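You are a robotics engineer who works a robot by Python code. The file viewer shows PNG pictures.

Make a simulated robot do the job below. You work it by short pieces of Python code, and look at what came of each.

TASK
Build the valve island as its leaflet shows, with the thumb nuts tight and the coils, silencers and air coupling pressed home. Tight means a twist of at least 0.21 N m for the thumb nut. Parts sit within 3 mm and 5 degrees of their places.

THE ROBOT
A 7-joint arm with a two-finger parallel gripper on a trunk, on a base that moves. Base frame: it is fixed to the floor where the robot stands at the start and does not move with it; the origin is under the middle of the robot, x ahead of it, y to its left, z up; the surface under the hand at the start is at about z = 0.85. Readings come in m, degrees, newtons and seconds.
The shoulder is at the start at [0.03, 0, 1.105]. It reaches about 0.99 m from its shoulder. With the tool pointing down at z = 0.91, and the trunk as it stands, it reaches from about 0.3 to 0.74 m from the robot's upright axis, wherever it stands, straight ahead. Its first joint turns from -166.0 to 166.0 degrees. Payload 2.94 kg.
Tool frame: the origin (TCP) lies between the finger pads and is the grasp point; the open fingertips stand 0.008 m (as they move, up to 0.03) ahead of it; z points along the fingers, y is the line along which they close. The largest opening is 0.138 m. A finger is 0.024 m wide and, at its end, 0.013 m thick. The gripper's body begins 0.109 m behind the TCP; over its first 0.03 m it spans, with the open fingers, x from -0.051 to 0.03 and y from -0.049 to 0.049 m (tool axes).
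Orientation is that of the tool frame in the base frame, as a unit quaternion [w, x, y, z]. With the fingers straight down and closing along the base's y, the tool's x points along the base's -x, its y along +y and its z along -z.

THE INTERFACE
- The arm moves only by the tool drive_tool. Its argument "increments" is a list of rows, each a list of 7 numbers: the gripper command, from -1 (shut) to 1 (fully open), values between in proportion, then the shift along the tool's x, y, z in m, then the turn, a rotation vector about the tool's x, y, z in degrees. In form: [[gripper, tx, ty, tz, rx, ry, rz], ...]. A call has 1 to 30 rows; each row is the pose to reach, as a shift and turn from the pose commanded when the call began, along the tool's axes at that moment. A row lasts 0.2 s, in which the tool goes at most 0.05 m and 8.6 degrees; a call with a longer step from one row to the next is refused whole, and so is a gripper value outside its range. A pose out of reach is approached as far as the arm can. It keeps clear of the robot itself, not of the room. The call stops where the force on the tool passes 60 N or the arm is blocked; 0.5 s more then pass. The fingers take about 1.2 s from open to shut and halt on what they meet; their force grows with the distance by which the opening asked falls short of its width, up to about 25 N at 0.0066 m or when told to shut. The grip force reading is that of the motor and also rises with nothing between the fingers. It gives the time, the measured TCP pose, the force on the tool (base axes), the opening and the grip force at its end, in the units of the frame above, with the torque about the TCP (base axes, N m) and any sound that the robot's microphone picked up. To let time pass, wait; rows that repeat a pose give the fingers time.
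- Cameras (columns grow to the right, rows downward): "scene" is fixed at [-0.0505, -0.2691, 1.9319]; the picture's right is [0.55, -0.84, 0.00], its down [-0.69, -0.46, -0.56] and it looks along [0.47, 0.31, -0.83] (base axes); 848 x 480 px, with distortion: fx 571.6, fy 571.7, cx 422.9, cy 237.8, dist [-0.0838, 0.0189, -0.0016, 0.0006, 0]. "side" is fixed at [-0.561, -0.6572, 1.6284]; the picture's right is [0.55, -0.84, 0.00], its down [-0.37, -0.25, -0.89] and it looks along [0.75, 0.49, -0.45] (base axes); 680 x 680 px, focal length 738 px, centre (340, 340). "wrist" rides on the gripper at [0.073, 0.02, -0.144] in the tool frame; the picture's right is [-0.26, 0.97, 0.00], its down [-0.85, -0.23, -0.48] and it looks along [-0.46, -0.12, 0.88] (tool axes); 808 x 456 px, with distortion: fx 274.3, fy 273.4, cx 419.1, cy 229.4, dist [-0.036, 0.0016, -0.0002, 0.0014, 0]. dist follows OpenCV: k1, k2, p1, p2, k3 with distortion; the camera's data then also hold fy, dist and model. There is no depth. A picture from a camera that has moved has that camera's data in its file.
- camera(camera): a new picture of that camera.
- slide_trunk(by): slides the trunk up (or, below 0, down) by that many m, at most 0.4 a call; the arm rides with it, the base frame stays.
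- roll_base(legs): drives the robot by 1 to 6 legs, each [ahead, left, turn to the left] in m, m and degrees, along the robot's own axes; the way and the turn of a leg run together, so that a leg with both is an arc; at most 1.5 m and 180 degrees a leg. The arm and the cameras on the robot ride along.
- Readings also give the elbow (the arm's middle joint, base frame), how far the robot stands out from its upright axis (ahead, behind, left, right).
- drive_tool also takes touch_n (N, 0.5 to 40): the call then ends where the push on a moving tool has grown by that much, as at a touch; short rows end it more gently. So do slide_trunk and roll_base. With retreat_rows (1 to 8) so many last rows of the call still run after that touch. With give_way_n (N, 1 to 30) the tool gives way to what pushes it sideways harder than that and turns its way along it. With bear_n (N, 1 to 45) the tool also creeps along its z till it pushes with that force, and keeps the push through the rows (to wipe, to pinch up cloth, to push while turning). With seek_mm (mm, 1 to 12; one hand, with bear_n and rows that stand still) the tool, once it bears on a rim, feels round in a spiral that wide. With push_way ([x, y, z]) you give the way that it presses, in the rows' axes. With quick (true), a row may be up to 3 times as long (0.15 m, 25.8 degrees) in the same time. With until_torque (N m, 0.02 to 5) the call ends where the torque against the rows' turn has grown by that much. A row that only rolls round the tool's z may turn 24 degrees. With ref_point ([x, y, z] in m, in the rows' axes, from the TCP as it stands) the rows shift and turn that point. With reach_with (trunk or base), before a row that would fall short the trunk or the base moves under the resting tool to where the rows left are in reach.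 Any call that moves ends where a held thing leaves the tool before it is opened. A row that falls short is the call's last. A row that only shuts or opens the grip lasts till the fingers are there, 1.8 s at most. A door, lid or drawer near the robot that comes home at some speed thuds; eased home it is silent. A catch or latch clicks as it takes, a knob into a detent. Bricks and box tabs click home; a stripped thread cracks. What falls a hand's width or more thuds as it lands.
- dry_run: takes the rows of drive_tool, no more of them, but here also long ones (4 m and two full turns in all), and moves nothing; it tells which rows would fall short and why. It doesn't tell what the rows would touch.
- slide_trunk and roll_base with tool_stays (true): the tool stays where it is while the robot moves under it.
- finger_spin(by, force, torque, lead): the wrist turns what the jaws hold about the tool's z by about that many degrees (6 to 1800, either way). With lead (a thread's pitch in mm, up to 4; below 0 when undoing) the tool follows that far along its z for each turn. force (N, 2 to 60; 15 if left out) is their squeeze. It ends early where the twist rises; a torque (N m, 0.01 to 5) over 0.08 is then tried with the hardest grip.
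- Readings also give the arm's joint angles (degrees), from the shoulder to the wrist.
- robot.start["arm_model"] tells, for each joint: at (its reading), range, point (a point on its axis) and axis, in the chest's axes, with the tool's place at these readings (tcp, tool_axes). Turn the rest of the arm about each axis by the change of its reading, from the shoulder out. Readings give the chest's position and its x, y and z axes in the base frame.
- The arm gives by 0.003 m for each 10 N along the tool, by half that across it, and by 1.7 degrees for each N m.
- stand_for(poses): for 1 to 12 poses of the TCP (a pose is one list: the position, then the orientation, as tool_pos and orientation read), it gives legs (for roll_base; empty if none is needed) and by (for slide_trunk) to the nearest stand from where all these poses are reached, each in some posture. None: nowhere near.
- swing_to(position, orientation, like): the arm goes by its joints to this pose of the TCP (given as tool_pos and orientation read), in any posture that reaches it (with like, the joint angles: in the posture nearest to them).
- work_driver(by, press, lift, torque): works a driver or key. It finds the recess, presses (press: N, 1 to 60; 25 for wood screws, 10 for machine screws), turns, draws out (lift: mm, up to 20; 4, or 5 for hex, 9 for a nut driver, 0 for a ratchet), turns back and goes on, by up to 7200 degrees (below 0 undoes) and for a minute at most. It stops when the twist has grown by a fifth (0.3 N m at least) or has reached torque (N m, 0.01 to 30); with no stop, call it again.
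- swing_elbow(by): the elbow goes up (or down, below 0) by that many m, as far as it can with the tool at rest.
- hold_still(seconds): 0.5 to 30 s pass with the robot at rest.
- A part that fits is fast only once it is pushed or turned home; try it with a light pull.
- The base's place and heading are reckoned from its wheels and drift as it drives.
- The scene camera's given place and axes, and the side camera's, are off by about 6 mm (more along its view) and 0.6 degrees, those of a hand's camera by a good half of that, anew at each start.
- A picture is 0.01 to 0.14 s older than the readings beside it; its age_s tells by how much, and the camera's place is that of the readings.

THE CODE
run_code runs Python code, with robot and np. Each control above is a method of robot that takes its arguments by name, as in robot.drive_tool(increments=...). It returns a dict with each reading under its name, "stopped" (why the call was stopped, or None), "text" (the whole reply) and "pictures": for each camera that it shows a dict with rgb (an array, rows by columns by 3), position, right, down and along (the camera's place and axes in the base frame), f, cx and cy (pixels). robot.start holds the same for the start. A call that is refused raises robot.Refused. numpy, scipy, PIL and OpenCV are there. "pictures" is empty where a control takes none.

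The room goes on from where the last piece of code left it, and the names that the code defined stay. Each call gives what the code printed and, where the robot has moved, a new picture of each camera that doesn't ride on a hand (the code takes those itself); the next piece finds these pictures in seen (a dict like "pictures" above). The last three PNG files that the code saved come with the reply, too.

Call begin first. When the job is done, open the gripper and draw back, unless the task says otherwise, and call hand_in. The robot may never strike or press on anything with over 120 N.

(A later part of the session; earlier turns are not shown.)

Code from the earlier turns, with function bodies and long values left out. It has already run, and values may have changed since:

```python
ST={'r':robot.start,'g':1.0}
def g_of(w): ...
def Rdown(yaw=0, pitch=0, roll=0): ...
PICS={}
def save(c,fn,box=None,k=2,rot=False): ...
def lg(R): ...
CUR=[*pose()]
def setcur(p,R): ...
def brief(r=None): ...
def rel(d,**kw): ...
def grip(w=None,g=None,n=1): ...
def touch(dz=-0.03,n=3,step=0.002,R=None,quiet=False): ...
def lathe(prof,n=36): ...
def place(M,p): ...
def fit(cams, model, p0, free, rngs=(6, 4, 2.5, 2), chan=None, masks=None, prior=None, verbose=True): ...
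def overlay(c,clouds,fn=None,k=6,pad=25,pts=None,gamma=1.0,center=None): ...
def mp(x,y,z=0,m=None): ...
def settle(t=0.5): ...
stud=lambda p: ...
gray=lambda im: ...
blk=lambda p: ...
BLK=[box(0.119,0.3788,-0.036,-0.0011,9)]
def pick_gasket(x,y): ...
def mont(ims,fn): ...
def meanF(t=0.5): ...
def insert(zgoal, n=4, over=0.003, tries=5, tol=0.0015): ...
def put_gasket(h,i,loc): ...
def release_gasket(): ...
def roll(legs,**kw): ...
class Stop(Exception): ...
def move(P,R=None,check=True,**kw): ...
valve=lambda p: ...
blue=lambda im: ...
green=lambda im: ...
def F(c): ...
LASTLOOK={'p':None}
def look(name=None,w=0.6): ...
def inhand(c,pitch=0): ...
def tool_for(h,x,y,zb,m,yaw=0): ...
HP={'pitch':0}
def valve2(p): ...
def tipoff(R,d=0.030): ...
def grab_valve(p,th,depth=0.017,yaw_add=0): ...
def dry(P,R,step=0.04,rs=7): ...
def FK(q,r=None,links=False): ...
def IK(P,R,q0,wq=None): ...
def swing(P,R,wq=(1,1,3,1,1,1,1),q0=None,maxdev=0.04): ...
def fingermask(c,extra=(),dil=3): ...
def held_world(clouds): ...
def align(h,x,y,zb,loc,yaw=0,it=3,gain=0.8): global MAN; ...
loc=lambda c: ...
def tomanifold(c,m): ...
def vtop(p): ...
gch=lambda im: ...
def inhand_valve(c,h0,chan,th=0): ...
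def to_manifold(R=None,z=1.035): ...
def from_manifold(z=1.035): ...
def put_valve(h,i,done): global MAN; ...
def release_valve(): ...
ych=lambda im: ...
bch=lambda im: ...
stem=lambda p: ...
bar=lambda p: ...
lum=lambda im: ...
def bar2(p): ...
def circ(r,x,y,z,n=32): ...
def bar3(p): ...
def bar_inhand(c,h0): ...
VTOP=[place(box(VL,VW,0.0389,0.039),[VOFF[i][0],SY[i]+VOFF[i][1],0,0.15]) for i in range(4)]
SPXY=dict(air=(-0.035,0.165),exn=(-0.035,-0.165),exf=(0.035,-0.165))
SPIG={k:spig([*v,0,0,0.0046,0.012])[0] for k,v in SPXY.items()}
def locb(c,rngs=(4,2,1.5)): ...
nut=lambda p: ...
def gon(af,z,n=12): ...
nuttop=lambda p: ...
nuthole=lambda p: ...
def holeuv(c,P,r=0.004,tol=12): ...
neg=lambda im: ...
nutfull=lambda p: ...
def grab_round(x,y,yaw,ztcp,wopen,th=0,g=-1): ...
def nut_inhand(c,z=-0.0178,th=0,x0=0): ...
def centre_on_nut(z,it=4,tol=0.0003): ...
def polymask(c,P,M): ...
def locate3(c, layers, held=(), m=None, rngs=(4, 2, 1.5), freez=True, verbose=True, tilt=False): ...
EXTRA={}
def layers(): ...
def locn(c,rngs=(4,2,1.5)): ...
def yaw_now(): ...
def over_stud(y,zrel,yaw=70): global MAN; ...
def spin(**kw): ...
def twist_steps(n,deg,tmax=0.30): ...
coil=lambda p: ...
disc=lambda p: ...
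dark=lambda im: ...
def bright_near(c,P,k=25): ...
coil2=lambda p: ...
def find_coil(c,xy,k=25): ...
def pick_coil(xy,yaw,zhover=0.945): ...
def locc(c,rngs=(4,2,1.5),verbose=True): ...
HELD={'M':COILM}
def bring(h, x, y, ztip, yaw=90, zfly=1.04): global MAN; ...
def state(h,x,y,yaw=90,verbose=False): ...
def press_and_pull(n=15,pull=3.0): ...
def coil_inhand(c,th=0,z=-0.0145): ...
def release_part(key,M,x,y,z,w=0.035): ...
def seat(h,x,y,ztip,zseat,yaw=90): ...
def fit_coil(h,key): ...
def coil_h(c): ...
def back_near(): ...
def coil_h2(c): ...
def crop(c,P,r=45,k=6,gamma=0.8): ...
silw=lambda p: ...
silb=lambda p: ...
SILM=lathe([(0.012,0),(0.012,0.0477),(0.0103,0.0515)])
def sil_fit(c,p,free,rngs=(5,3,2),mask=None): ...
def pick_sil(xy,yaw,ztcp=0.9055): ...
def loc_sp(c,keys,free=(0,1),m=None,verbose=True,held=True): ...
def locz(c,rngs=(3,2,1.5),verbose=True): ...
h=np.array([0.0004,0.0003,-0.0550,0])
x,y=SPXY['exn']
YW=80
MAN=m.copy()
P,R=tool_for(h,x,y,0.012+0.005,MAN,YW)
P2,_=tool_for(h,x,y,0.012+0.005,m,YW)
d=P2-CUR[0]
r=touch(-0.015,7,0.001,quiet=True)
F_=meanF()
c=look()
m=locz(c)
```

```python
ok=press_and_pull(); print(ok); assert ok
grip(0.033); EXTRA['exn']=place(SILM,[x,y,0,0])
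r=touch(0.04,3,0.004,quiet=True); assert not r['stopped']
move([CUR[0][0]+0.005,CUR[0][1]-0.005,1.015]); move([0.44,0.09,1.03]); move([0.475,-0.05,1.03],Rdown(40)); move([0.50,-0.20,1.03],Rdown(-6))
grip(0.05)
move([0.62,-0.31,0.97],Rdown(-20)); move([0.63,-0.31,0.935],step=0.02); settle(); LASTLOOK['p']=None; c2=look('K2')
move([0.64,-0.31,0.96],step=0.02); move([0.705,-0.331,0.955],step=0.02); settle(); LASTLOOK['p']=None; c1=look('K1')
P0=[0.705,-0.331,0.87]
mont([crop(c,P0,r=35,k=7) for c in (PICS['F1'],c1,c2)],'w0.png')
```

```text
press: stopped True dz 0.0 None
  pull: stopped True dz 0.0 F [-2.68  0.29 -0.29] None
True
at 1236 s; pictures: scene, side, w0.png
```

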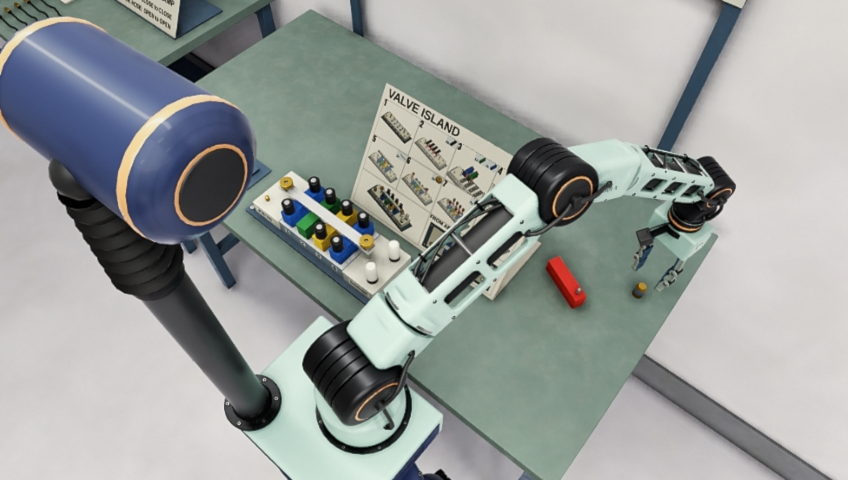

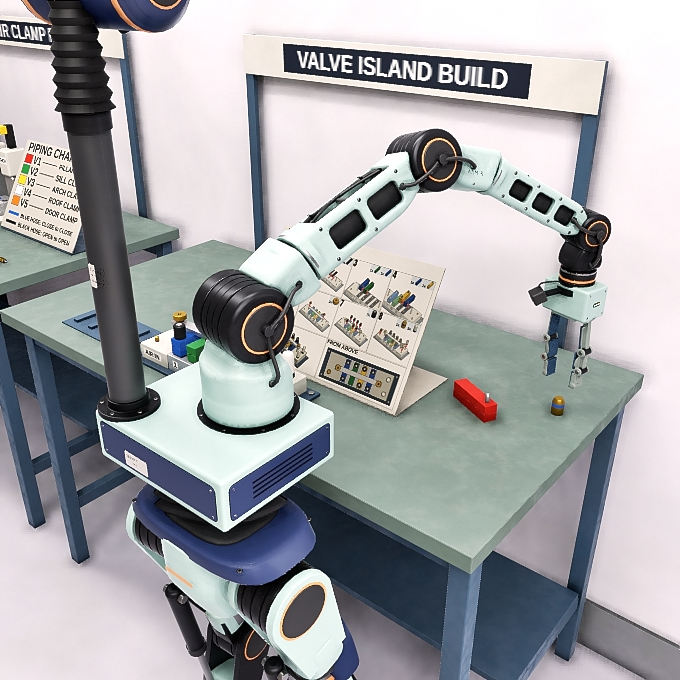

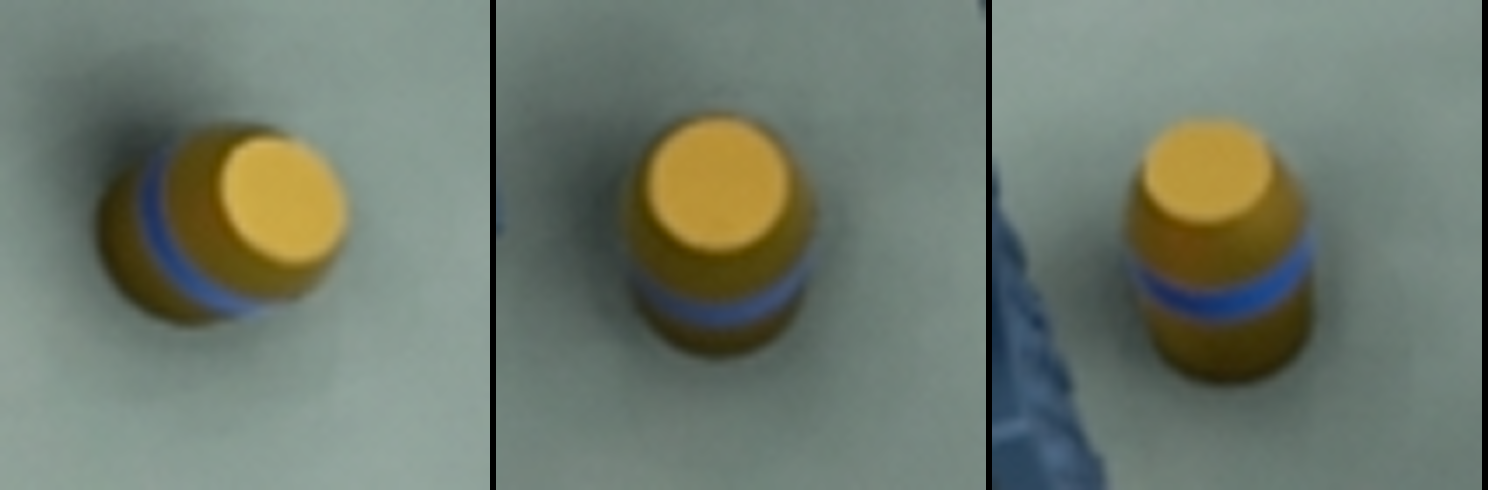

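```python
cams=[PICS['F1'],c1,c2]
red=lambda im:im[...,0]
d=fit(cams,disc,[0.7065,-0.3295,0.8865,0,0.0085],[0,1,2,4],chan=red,rngs=(6,4,2.5,2))
for cc in cams: fit([cc],disc,d,[0,1,4],chan=red,rngs=(3,2))
cop=lambda p:[place(lathe([(p[4],0),(p[4],p[6]),(p[7],p[5])]),p)]
q=fit(cams,cop,[d[0],d[1],0.8505,0,0.012,d[2]-0.8505,0.026,d[4]],[0,1,4,6],chan=None,rngs=(4,2.5,2))
mont([overlay(cc,cop(q)+disc(d)+[place(circ(q[4],0,0,z),q) for z in (0.016,0.022)],k=9,pad=10,gamma=0.7) for cc in cams],'w0.png')
```

```text
fit [ 0.7085 -0.3307  0.8829  0.      0.0081] n 115 med 0.13 inl 0.89
fit [ 0.7085 -0.3309  0.8829  0.      0.0081] n 39 med 0.06 inl 1.0
fit [ 0.7085 -0.3306  0.8829  0.      0.0081] n 40 med 0.04 inl 1.0
fit [ 0.708  -0.33    0.8829  0.      0.008 ] n 35 med 0.05 inl 1.0
fit [ 0.7081 -0.3304  0.8505  0.      0.0119  0.0324  0.0208  0.0081] n 205 med 0.46 inl 0.72
at 1236 s; pictures: w0.png
```

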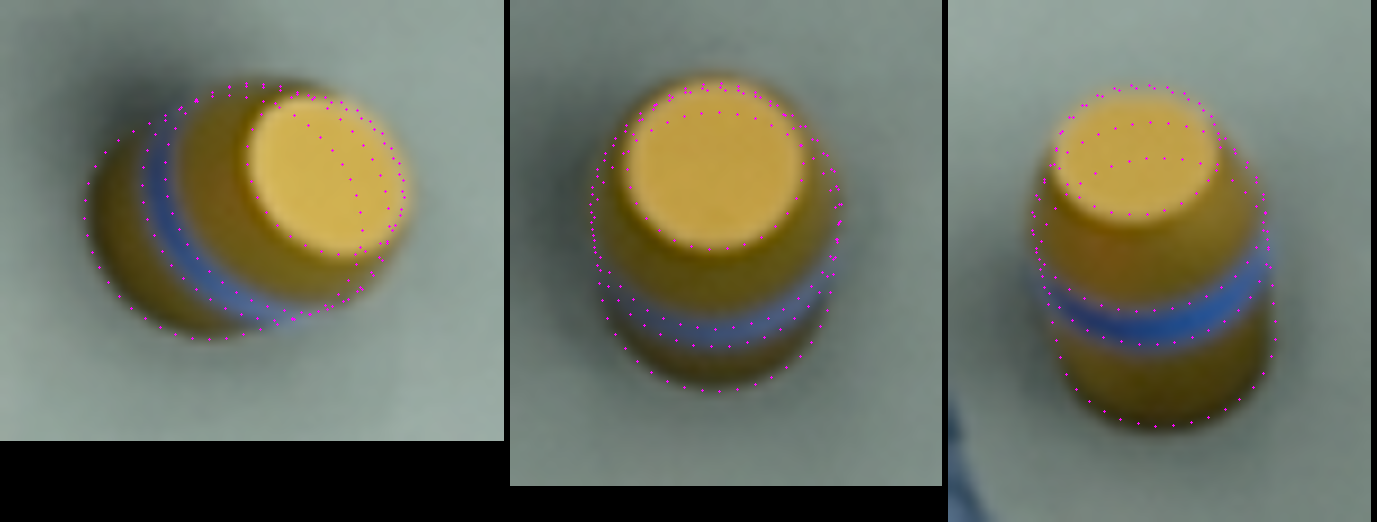

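```python
CH=0.0326; COPM=lathe([(0.012,0),(0.012,0.022),(0.0081,CH)])
p=fit([c1],disc,[0.7085,-0.3306,0.8505+CH,0,0.0081],[0,1,4],chan=red,rngs=(3,2))
ztcp=0.8885
move([p[0],p[1],0.925],step=0.01,g=g_of(0.042))
r=touch(ztcp-CUR[0][2],2.0,0.0025,quiet=True); assert not r['stopped']
settle(); c=look(); ci=inhand(c)
a=fit([ci],disc,[0,0,0.8505+CH-ztcp,0,0.0081],[0,1,4],chan=red,rngs=(6,3,2))
if np.linalg.norm(a[:2])>0.001: rel(CUR[1]@Rdown(0).T@np.r_[a[:2]*0.9,0],step=0.002)
grip(0.029); r=grip(g=-1); brief(r); HP['pitch']=0
rel([0,0,0.008],step=0.004); move([*CUR[0][:2],0.97],step=0.03); settle()
c=look(); ci=inhand(c)
a=fit([ci],disc,[0,0,0.8505+CH-ztcp,0,0.0081],[0,1,4],chan=red,rngs=(6,3,2))
b=fit([ci],lambda p:[place(COPM,p)],[a[0],a[1],0.8505-ztcp,0],[0,1],chan=None,rngs=(3,2),masks=[fingermask(c,dil=1)])
b2=fit([ci],lambda p:[place(COPM,p)],[a[0],a[1],0.8505-ztcp,0],[0,1,2],chan=None,rngs=(3,2),masks=[fingermask(c,dil=1)])
overlay(ci,disc(a)+[place(COPM,[a[0],a[1],0.8505-ztcp,0])],'w0.png',k=9,pad=20,gamma=0.7); brief()
```

```text
fit [ 0.7085 -0.3306  0.8831  0.      0.0081] n 41 med 0.04 inl 1.0
fit [-0.0007 -0.0002 -0.0054  0.      0.0081] n 54 med 0.05 inl 1.0
t 1242.5 pos [0.71, -0.3303, 0.8889] F [-0.6, -0.3, 0.5] T [0.02, 0.01, 0.0] w 0.0241 gf 24.8 stop None {'mean force': [-0.21, 0.33, 0.24]}
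fit [-0.0007  0.     -0.0054  0.      0.0081] n 44 med 0.08 inl 0.91
fit [-0.0009  0.0003 -0.038   0.    ] n 47 med 0.11 inl 0.89
fit [-0.0011  0.0004 -0.0374  0.    ] n 46 med 0.1 inl 0.91
t 1245.1 pos [0.7104, -0.3311, 0.9697] F [0.0, 0.1, -0.4] T [0.0, 0.01, 0.05] w 0.0241 gf 25.6 stop None {'mean force': [-0.42, -0.41, -0.73]}
at 1245 s; pictures: scene, side, w0.png
```

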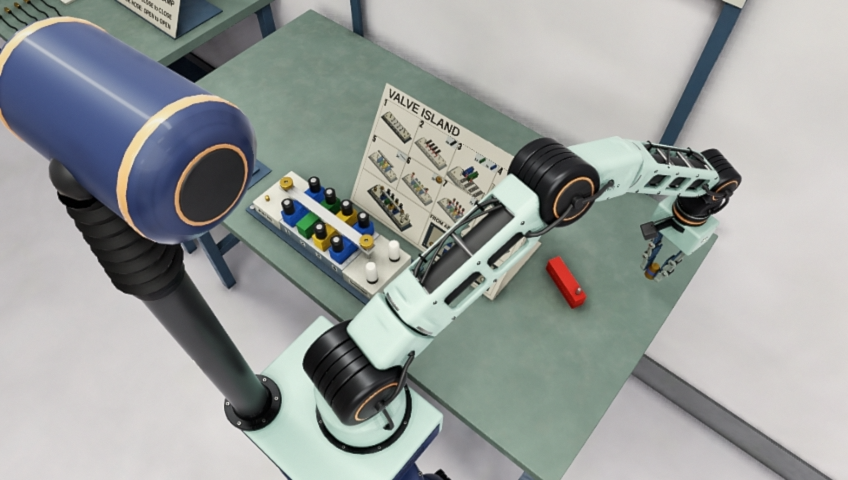

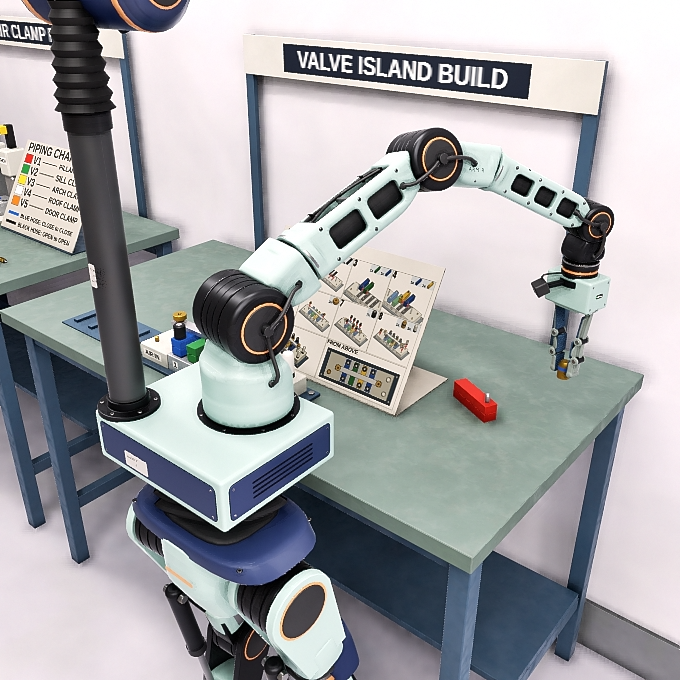

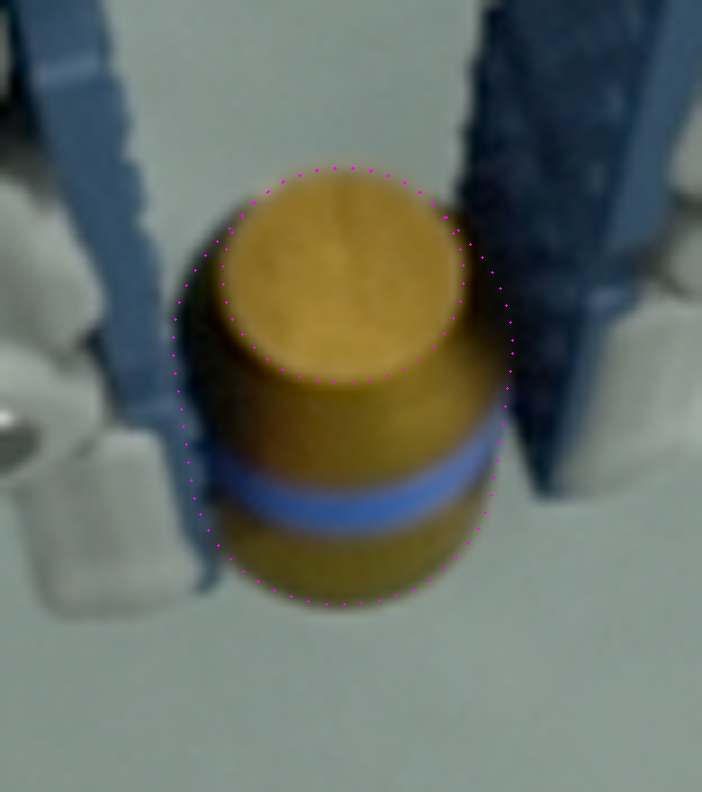

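```python
h=np.array([-0.0008,0.0002,-0.038,0]); HELD['M']=COPM
move([0.68,-0.32,1.03]); to_manifold(Rdown(40),1.045)
x,y=SPXY['air']; YW=105
P,R=tool_for(h,x,y,0.012+0.04,MAN,YW); move([0.44,0.30,1.045],Rdown(84)); move([P[0],P[1],1.04],R); settle(); LASTLOOK['p']=None
c=look('Y0'); m=locate3(c,layers(),held_world([place(COPM,h)]),rngs=(6,4,2,1.5)); print(m-MAN); assert np.linalg.norm(m[:3]-MAN[:3])<0.005
MAN=m; P,R=tool_for(h,x,y,0.012+0.04,MAN,YW); print(dry(P-[0,0,0.055],R)); move(P,R,step=0.012); settle(); LASTLOOK['p']=None
c=look('Y1'); m=locc(c); print(m-MAN); m2=loc_sp(c,('air',),m=m)
overlay(c,[place(SPIG['air'],m)]+[place(T,m) for T in VTOP[:2]]+[place(EXTRA['nutL'],m)]+held_world([place(COPM,h)]),'w0.png',k=4,pad=60,gamma=0.9); print(ST['r']['joint angles'])
```

```text
loc [ 0.4461  0.3111  0.8959 -5.6906] n 549 med 0.39 inl 0.73
[-0.0004 -0.     -0.0001  0.1012  0.      0.    ]
every row is in reach
loc [ 0.4456  0.3113  0.8986 -5.68  ] n 489 med 0.59 inl 0.62
[-0.0005  0.0002  0.0027  0.0105  0.      0.    ]
fit [ 0.4468  0.3095  0.8986 -5.68  ] n 21 med 0.22 inl 0.9
[-53.9, 49.0, 20.8, 76.3, -18.2, 58.2, -27.2]
at 1257 s; pictures: scene, side, w0.png
```

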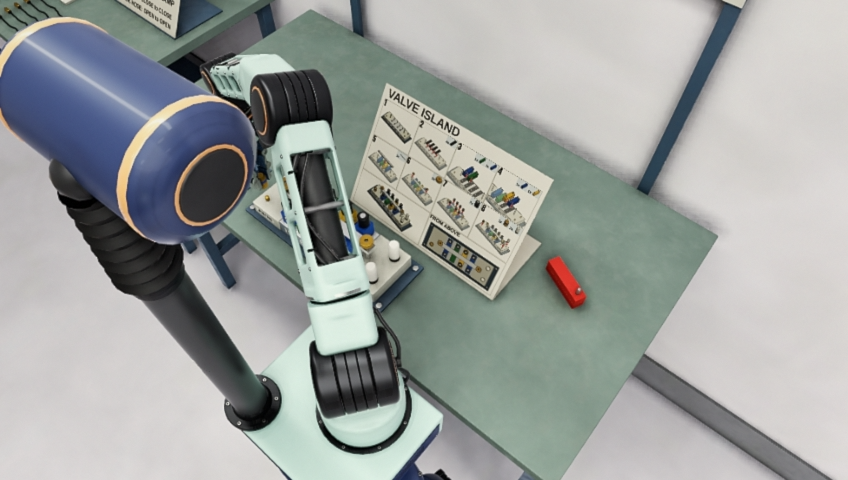

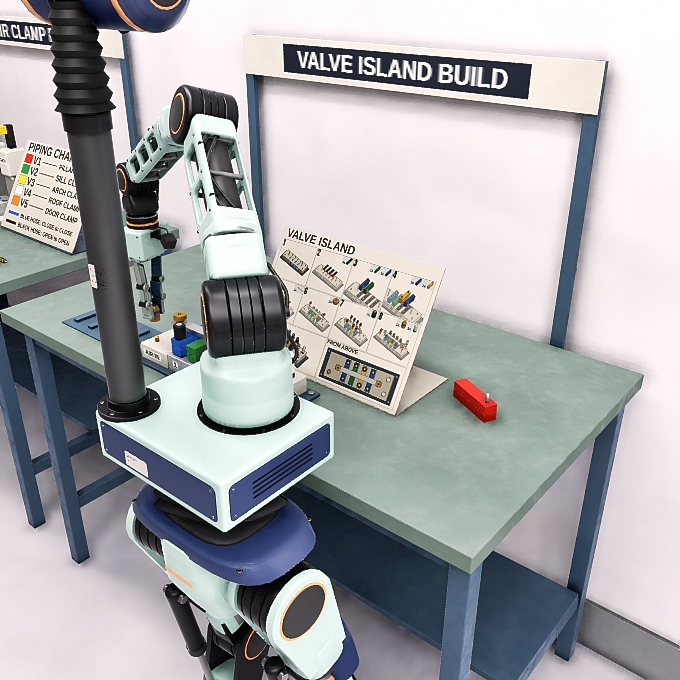

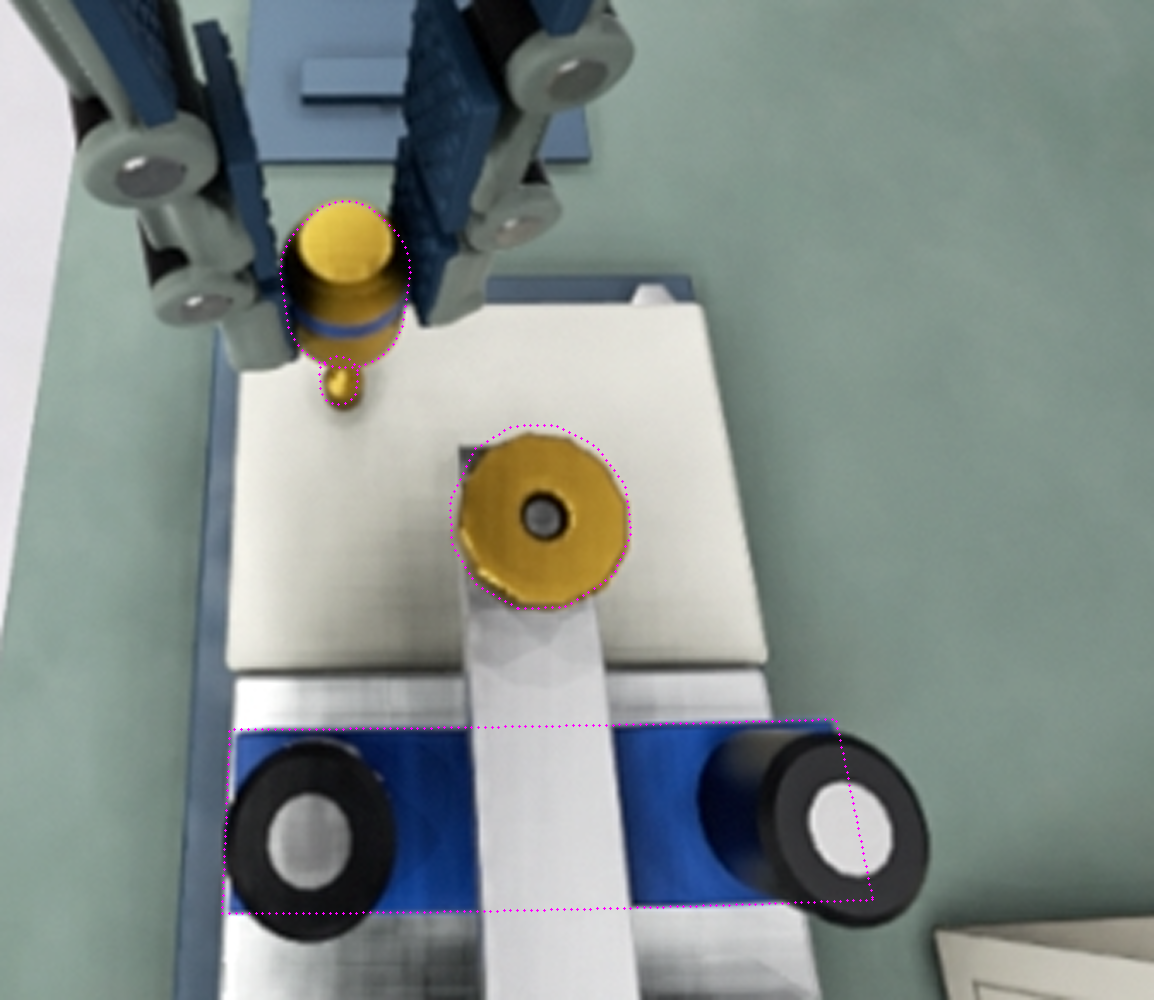

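```python
MAN[2]=0.896
mA=locz(c); mS=loc_sp(c,('air',),m=mA); off=mp(x,y,0,mS)-mp(x,y,0,mA); print('off mm',off*1000)
MAN=mA.copy()
P,R=tool_for(h,x,y,0.012+0.005,mS,YW); move(P,R,step=0.006); settle()
c=look(); m=locz(c); m[:3]+=off; P2,_=tool_for(h,x,y,0.012+0.005,m,YW); d=P2-CUR[0]; print('corr',d*1000)
assert np.linalg.norm(d[:2])<0.002
if np.linalg.norm(d[:2])>0.0004: rel([*(0.6*d[:2]),0],step=0.001); settle()
r=touch(-0.022,4,0.001,quiet=True); F_=meanF(); print(r['stopped'],r.get('heard'),F_,'underside',(CUR[0][2]+h[2]-0.896)*1000); brief()
c=look(); overlay(c,[place(COPM,[*mp(x,y,0,m),0]),place(EXTRA['nutL'],m)],'w0.png',k=5,pad=40,gamma=0.9);
```

```text
loc [ 0.4456  0.311   0.896  -5.8663] n 504 med 0.53 inl 0.58
fit [ 0.4464  0.3102  0.896  -5.8663] n 21 med 0.22 inl 0.81
off mm [ 0.7355 -0.8241  0.    ]
loc [ 0.447   0.3109  0.896  -5.8584] n 322 med 0.2 inl 0.8
corr [ 1.0742 -0.3697  0.0753]
stopped in row 9: the force on the tool changed by as much as was asked; the commanded pose now lies on the row's line, as far along as the tool got None [-1.67  0.51  0.18] underside 12.299999999999978
t 1262.3 pos [0.428, 0.4794, 0.9465] F [-2.2, -0.4, 1.4] T [0.04, 0.09, -0.01] w 0.0241 gf 25.5 stop None {'mean force': [-1.67, 0.51, 0.18]}
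at 1262 s; pictures: scene, side, w0.png
```

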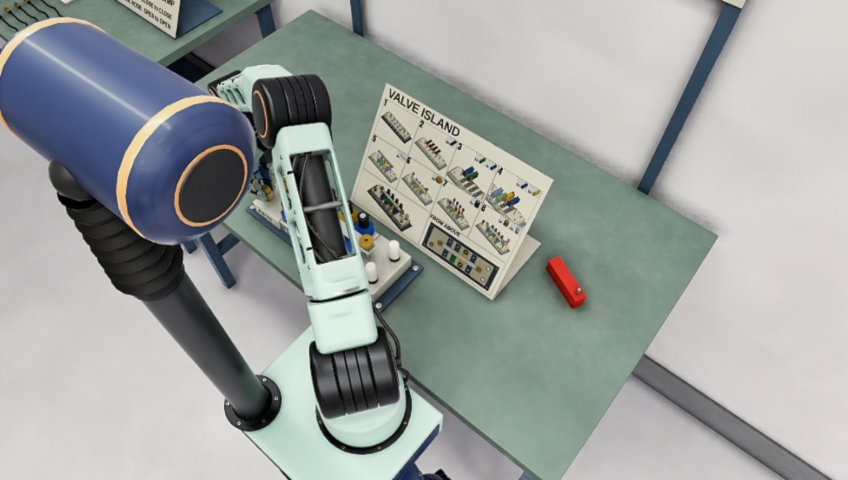

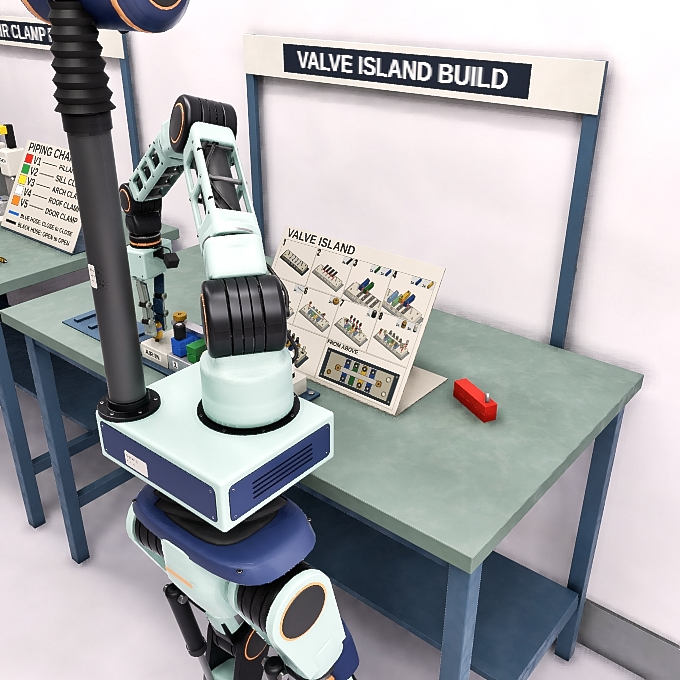

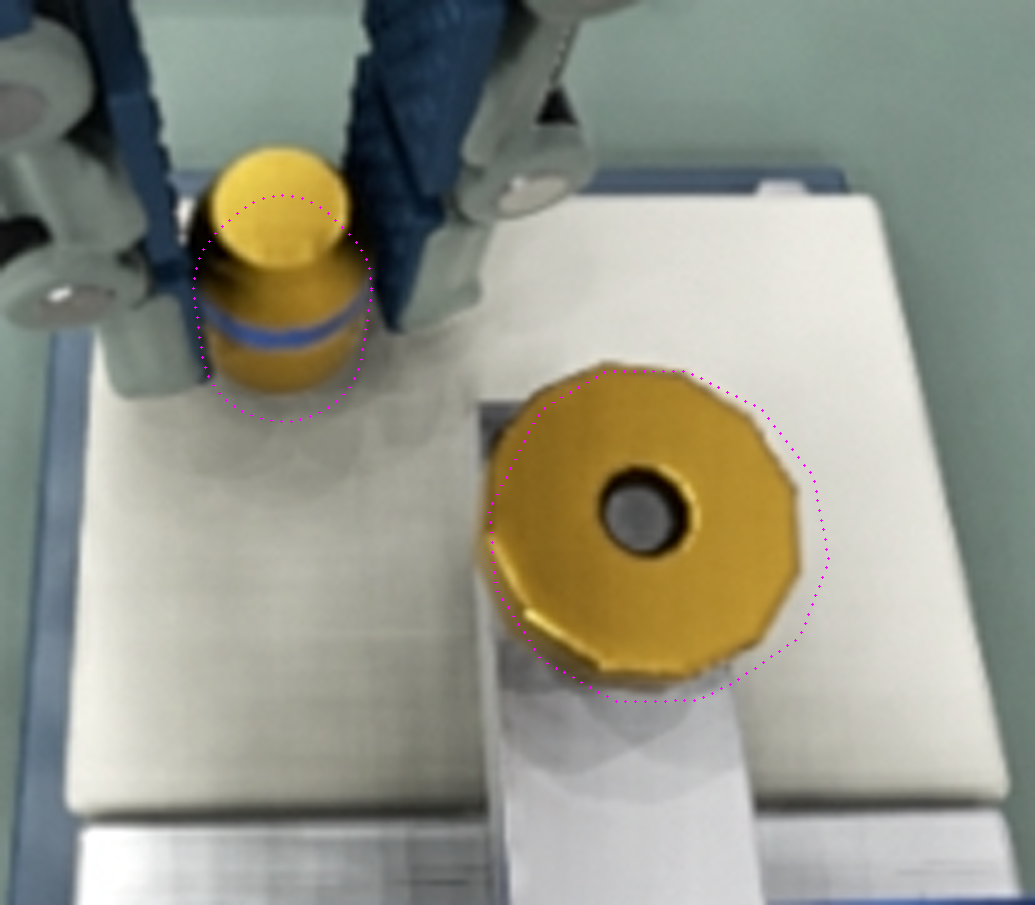

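```python
rel([-0.0010,0.0004,0],step=0.001); print(meanF())
r=touch(-0.017,5,0.001,quiet=True); F_=meanF(); print(r['stopped'],r.get('heard'),F_,'underside',(CUR[0][2]+h[2]-0.896)*1000); brief()
c=look(); m=locz(c); overlay(c,[place(COPM,[*mp(x,y,0,m),0]),place(EXTRA['nutL'],m)],'w0.png',k=5,pad=40,gamma=0.9);
```

```text
[-0.36 -0.09  0.59]
stopped in row 9: the force on the tool changed by as much as was asked; the commanded pose now lies on the row's line, as far along as the tool got None [-0.14  0.64 -0.09] underside 6.399999999999961
t 1266.1 pos [0.4275, 0.4793, 0.9404] F [-0.2, 0.7, -0.1] T [0.03, 0.03, 0.01] w 0.0241 gf 24.4 stop None {'mean force': [-0.14, 0.64, -0.09]}
loc [ 0.4478  0.3107  0.896  -5.9366] n 344 med 0.21 inl 0.88
at 1266 s; pictures: scene, side, w0.png
```

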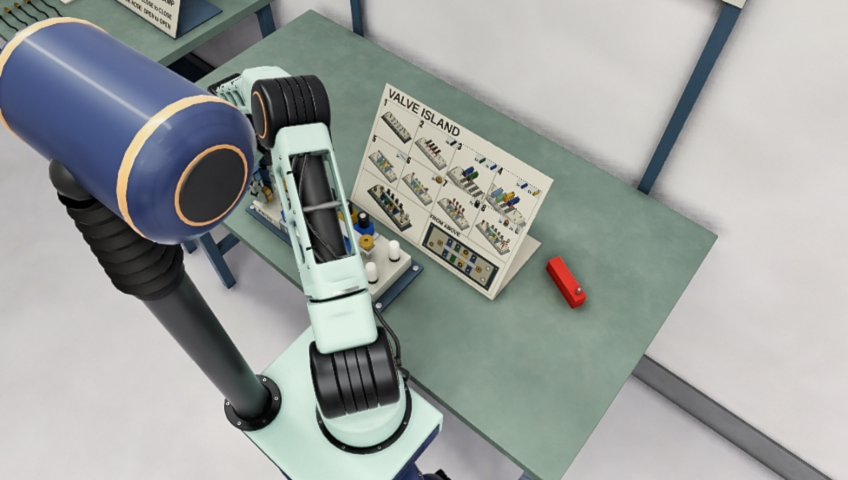

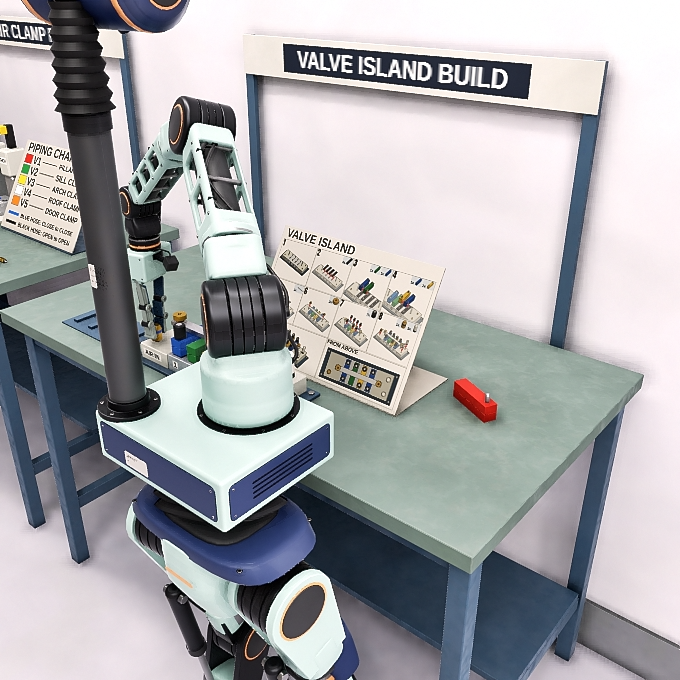

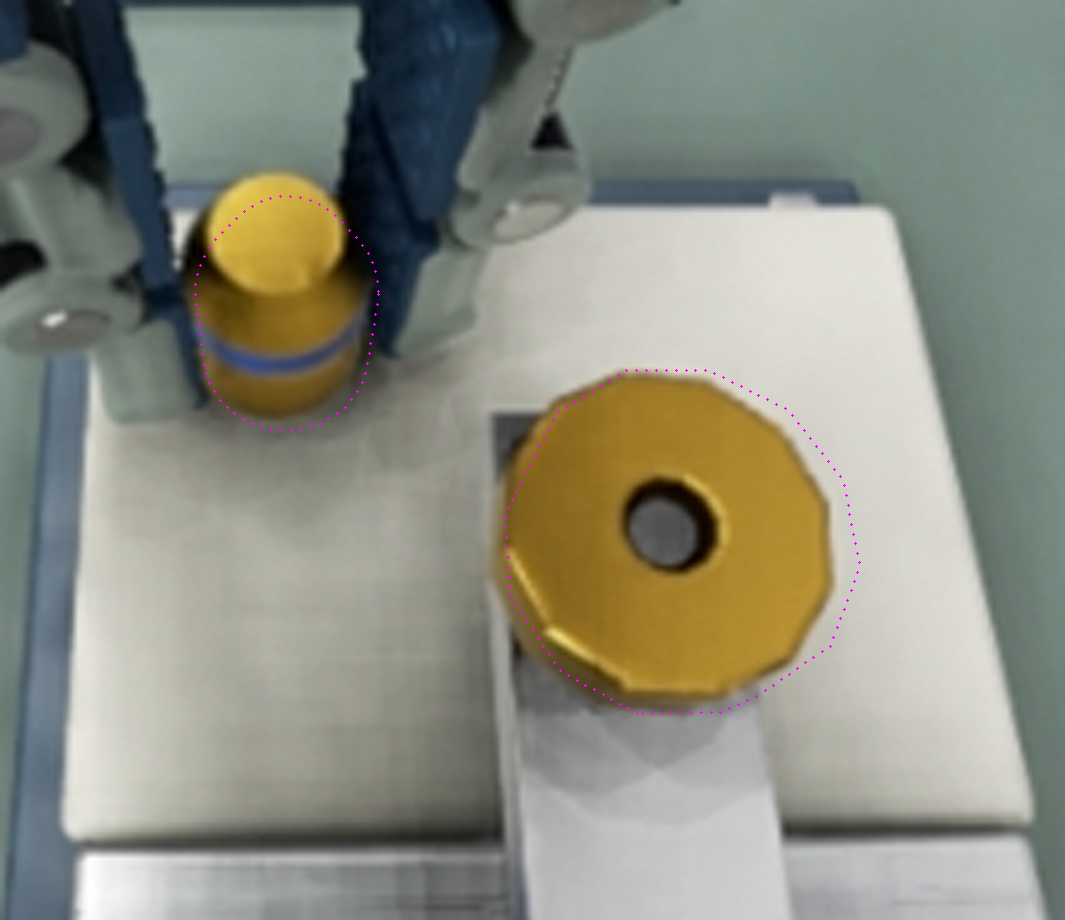

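```python
r=touch(-0.011,10,0.0008,quiet=True); F_=meanF(); print(r['stopped'],r.get('heard'),F_,'underside',(CUR[0][2]+h[2]-0.896)*1000); brief()
c=look(); m=locz(c); overlay(c,[place(COPM,[*mp(x,y,0,m),0]),place(EXTRA['nutL'],m)],'w0.png',k=5,pad=40,gamma=0.9);
```

```text
stopped in row 11: the force on the tool changed by as much as was asked; the commanded pose now lies on the row's line, as far along as the tool got None [-0.24  0.15  0.02] underside 3.0000000000000027
t 1269.3 pos [0.4281, 0.4795, 0.937] F [0.4, 0.6, -0.3] T [0.02, -0.01, 0.04] w 0.0241 gf 25.1 stop None {'mean force': [-0.24, 0.15, 0.02]}
loc [ 0.4462  0.3111  0.896  -5.7238] n 162 med 0.1 inl 1.0
at 1269 s; pictures: scene, side, w0.png
```

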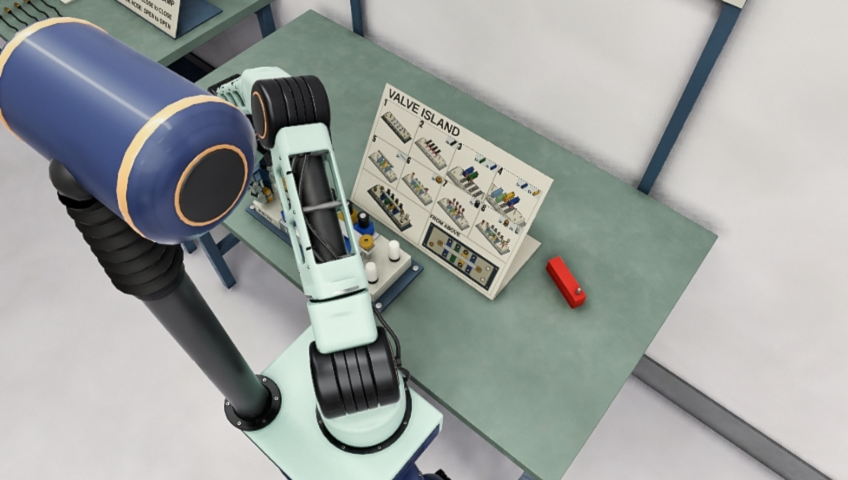

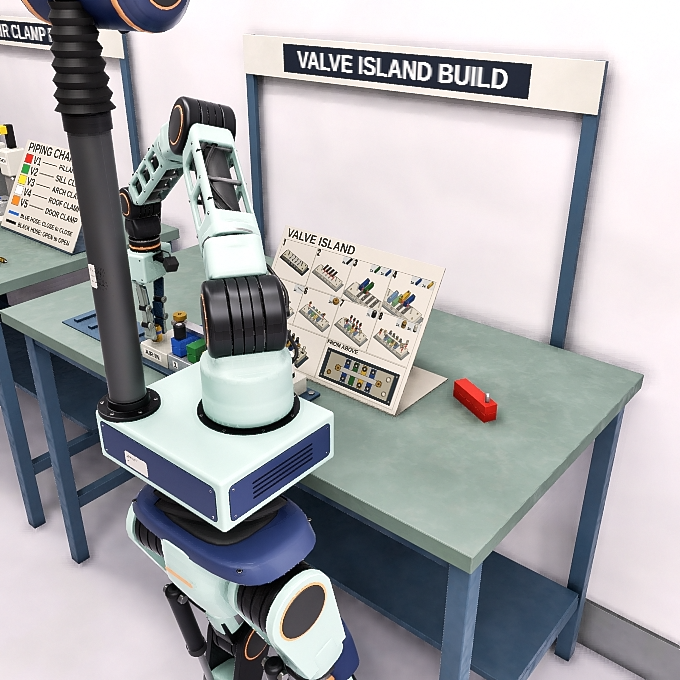

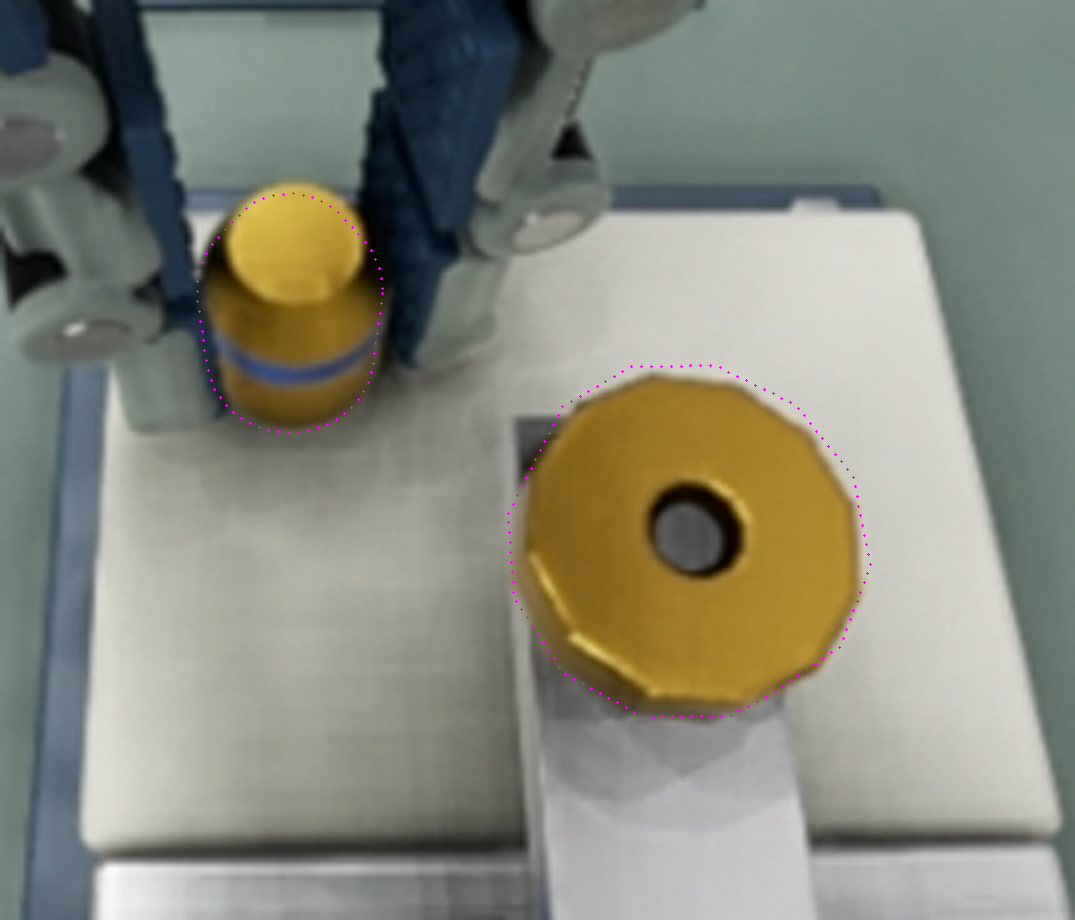

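```python
r=touch(-0.011,18,0.0007,quiet=True); F_=meanF(); print(r['stopped'],r.get('heard'),F_,'underside',(CUR[0][2]+h[2]-0.896)*1000); brief()
c=look(); m=locz(c); overlay(c,[place(COPM,[*mp(x,y,0,m),0]),place(EXTRA['nutL'],m)],'w0.png',k=5,pad=40,gamma=0.9)
a=fit([inhand(c)],disc,[h[0],h[1],0.8505+CH-ztcp,0,0.0081],[0,1,4],chan=red,rngs=(6,3,2))
```

```text
None snap [-0.98 -1.98 12.94] underside -8.000000000000007
t 1273.2 pos [0.4278, 0.479, 0.933] F [-0.4, -2.0, 13.8] T [-0.06, 0.04, 0.0] w 0.0241 gf 25.1 stop None {'mean force': [-0.98, -1.98, 12.94]}
loc [ 0.447   0.311   0.896  -5.8291] n 119 med 0.15 inl 1.0
fit [-0.0005  0.0001 -0.0054  0.      0.0081] n 54 med 0.09 inl 1.0
at 1273 s; pictures: scene, side, w0.png
```

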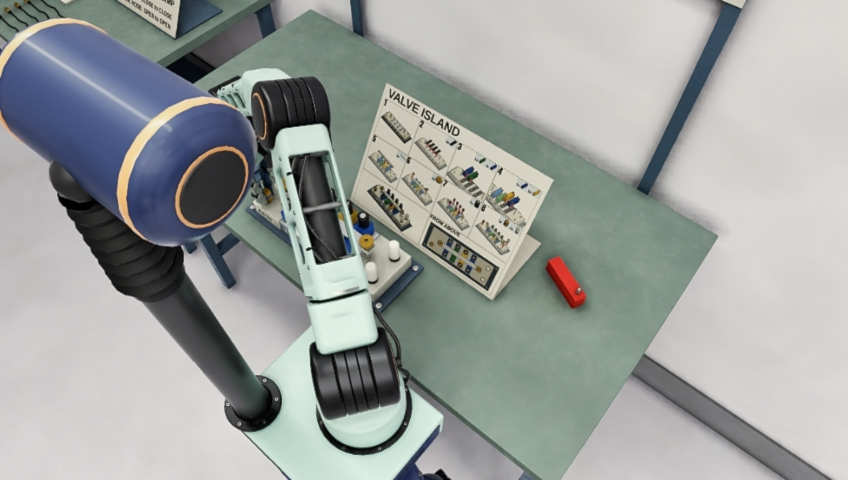

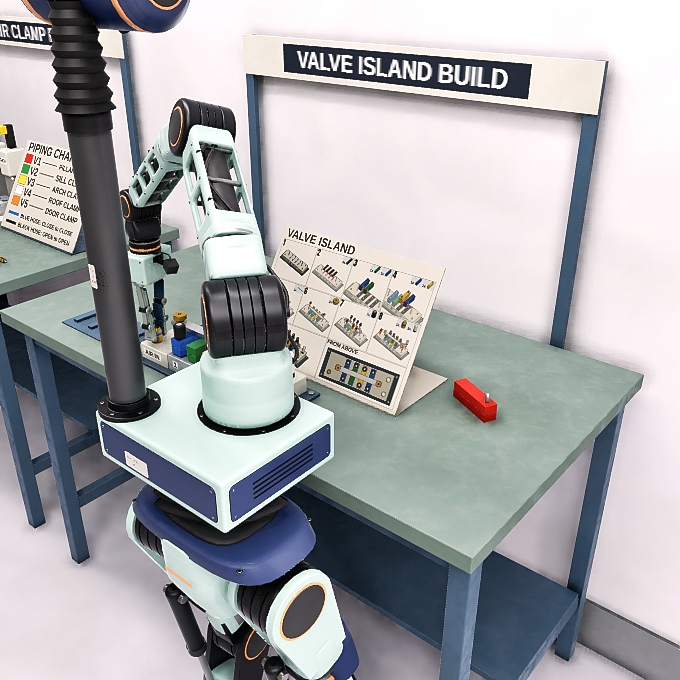

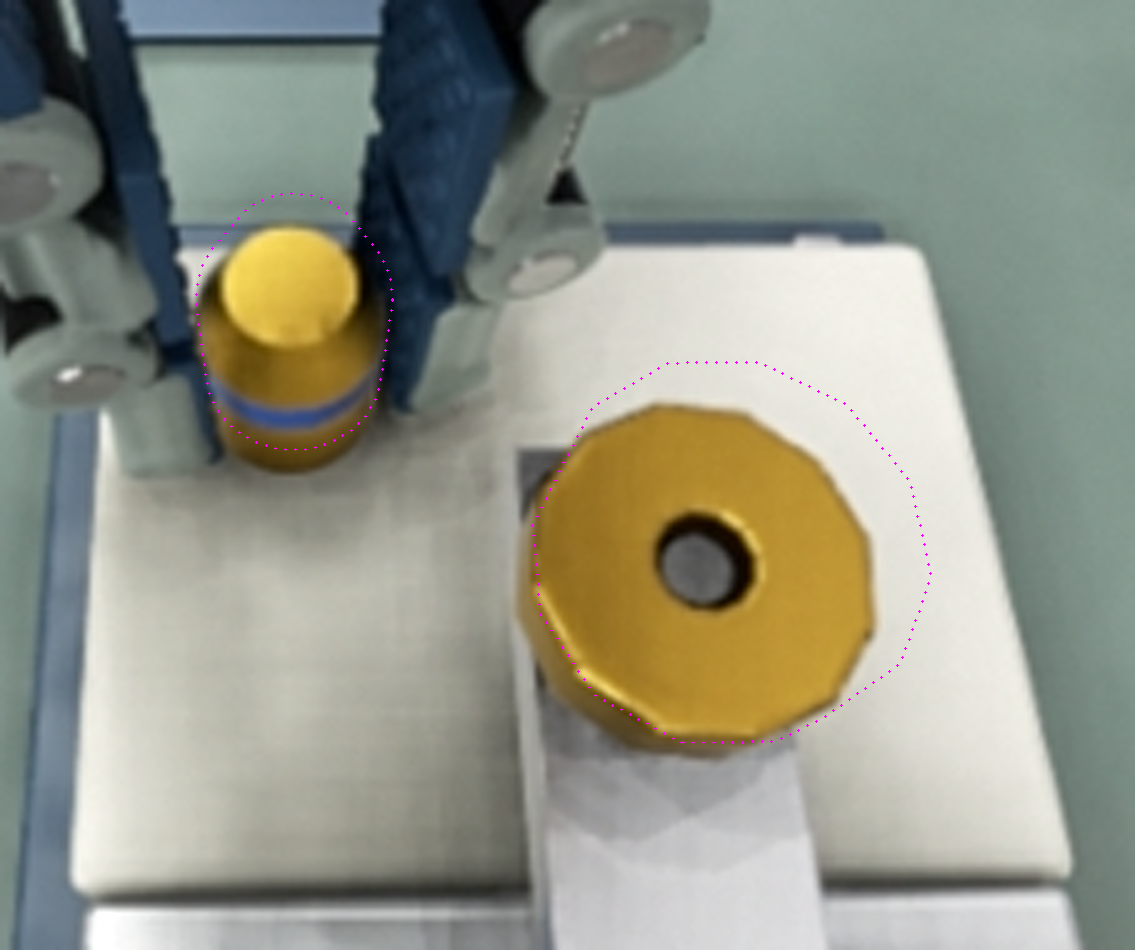

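```python
rel([0,0,0.006],step=0.002); F_=meanF(); print(F_,ST['r']['tool_pos'])
if abs(F_[2])>1.5: rel([0,0,F_[2]*0.0004],step=0.001); F_=meanF(); print(F_,ST['r']['tool_pos'])
setcur([CUR[0][0],CUR[0][1],ST['r']['tool_pos'][2]],CUR[1])
z0=ST['r']['tool_pos'][2]
rel([0,0,0.002],step=0.0005); F_=meanF(); print('pull',F_,(ST['r']['tool_pos'][2]-z0)*1000,ST['r'].get('heard'))
rel([0,0,-0.002],step=0.001); print(meanF())
ok=press_and_pull(20); print(ok); brief()
```

```text
[ 0.04 -0.09  1.92] [0.4278, 0.4791, 0.933]
[-1.51  2.3   0.19] [0.4279, 0.479, 0.933]
pull [-1.7   2.14 -5.06] 0.0 None
[-0.94 -0.03 -0.61]
  press: stopped False dz -1.1 None
  pull: stopped False dz -0.1 F [-1.74  0.69  7.12] None
False
t 1284.9 pos [0.4278, 0.4795, 0.9318] F [-1.5, 1.6, 8.0] T [0.04, 0.09, -0.05] w 0.0241 gf 25.1 stop None {'mean force': [-1.74, 0.69, 7.12]}
at 1285 s; pictures: scene, side
```

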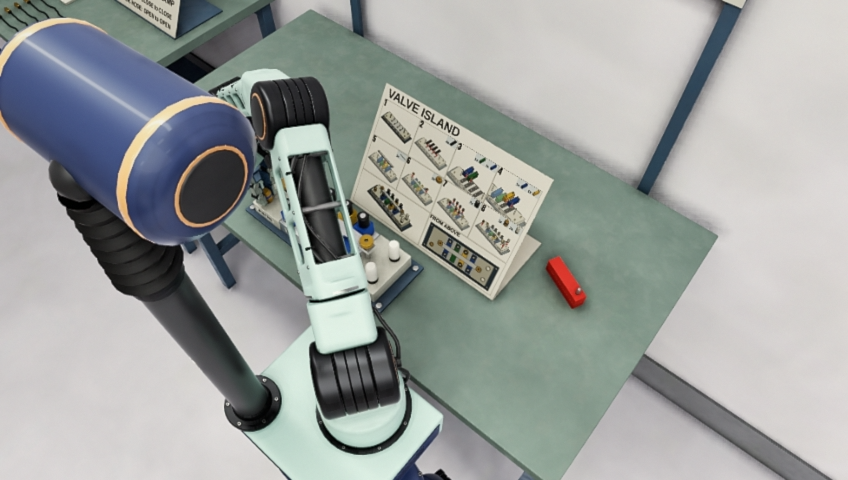

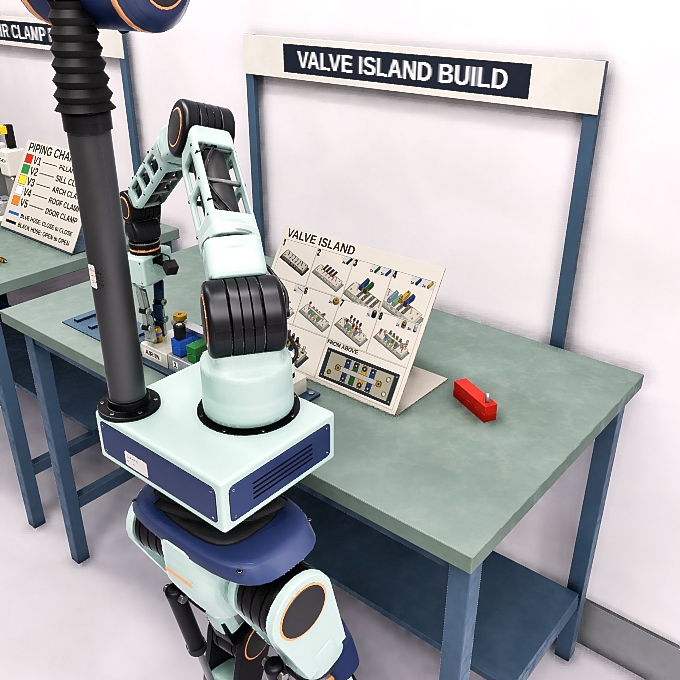

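```python
rel([0,0,0.0035],step=0.001); F_=meanF(); print(F_,ST['r']['tool_pos'])
if abs(F_[2])>1.2: rel([0,0,F_[2]*0.0004],step=0.001); F_=meanF(); print(F_,ST['r']['tool_pos'])
setcur([CUR[0][0],CUR[0][1],ST['r']['tool_pos'][2]],CUR[1])
c=look(); a=fit([inhand(c)],disc,[h[0],h[1],0.8505+CH-ztcp,0,0.0081],[0,1,4],chan=red,rngs=(6,3,2))
z0=ST['r']['tool_pos'][2]
rel([0,0,0.002],step=0.0005); F_=meanF(); print('pull',F_,(ST['r']['tool_pos'][2]-z0)*1000,ST['r'].get('heard'))
rel([0,0,-0.002],step=0.001); print(meanF())
assert F_[2]<-2.5
grip(0.033); EXTRA['air']=place(COPM,[x,y,0,0])
r=touch(0.045,3,0.004,quiet=True); assert not r['stopped']
move([*CUR[0][:2],1.04]); settle(); LASTLOOK['p']=None; c=look('Z1'); save(c,'w0.png',rot=True)
```

```text
[-1.03  2.59 -0.06] [0.4278, 0.4795, 0.9318]
fit [ 0.0004 -0.0003 -0.0054  0.      0.0082] n 54 med 0.07 inl 1.0
pull [-0.58  0.77 -4.33] 0.0 None
[-2.02  1.98 -0.88]
at 1294 s; pictures: scene, side, w0.png
```

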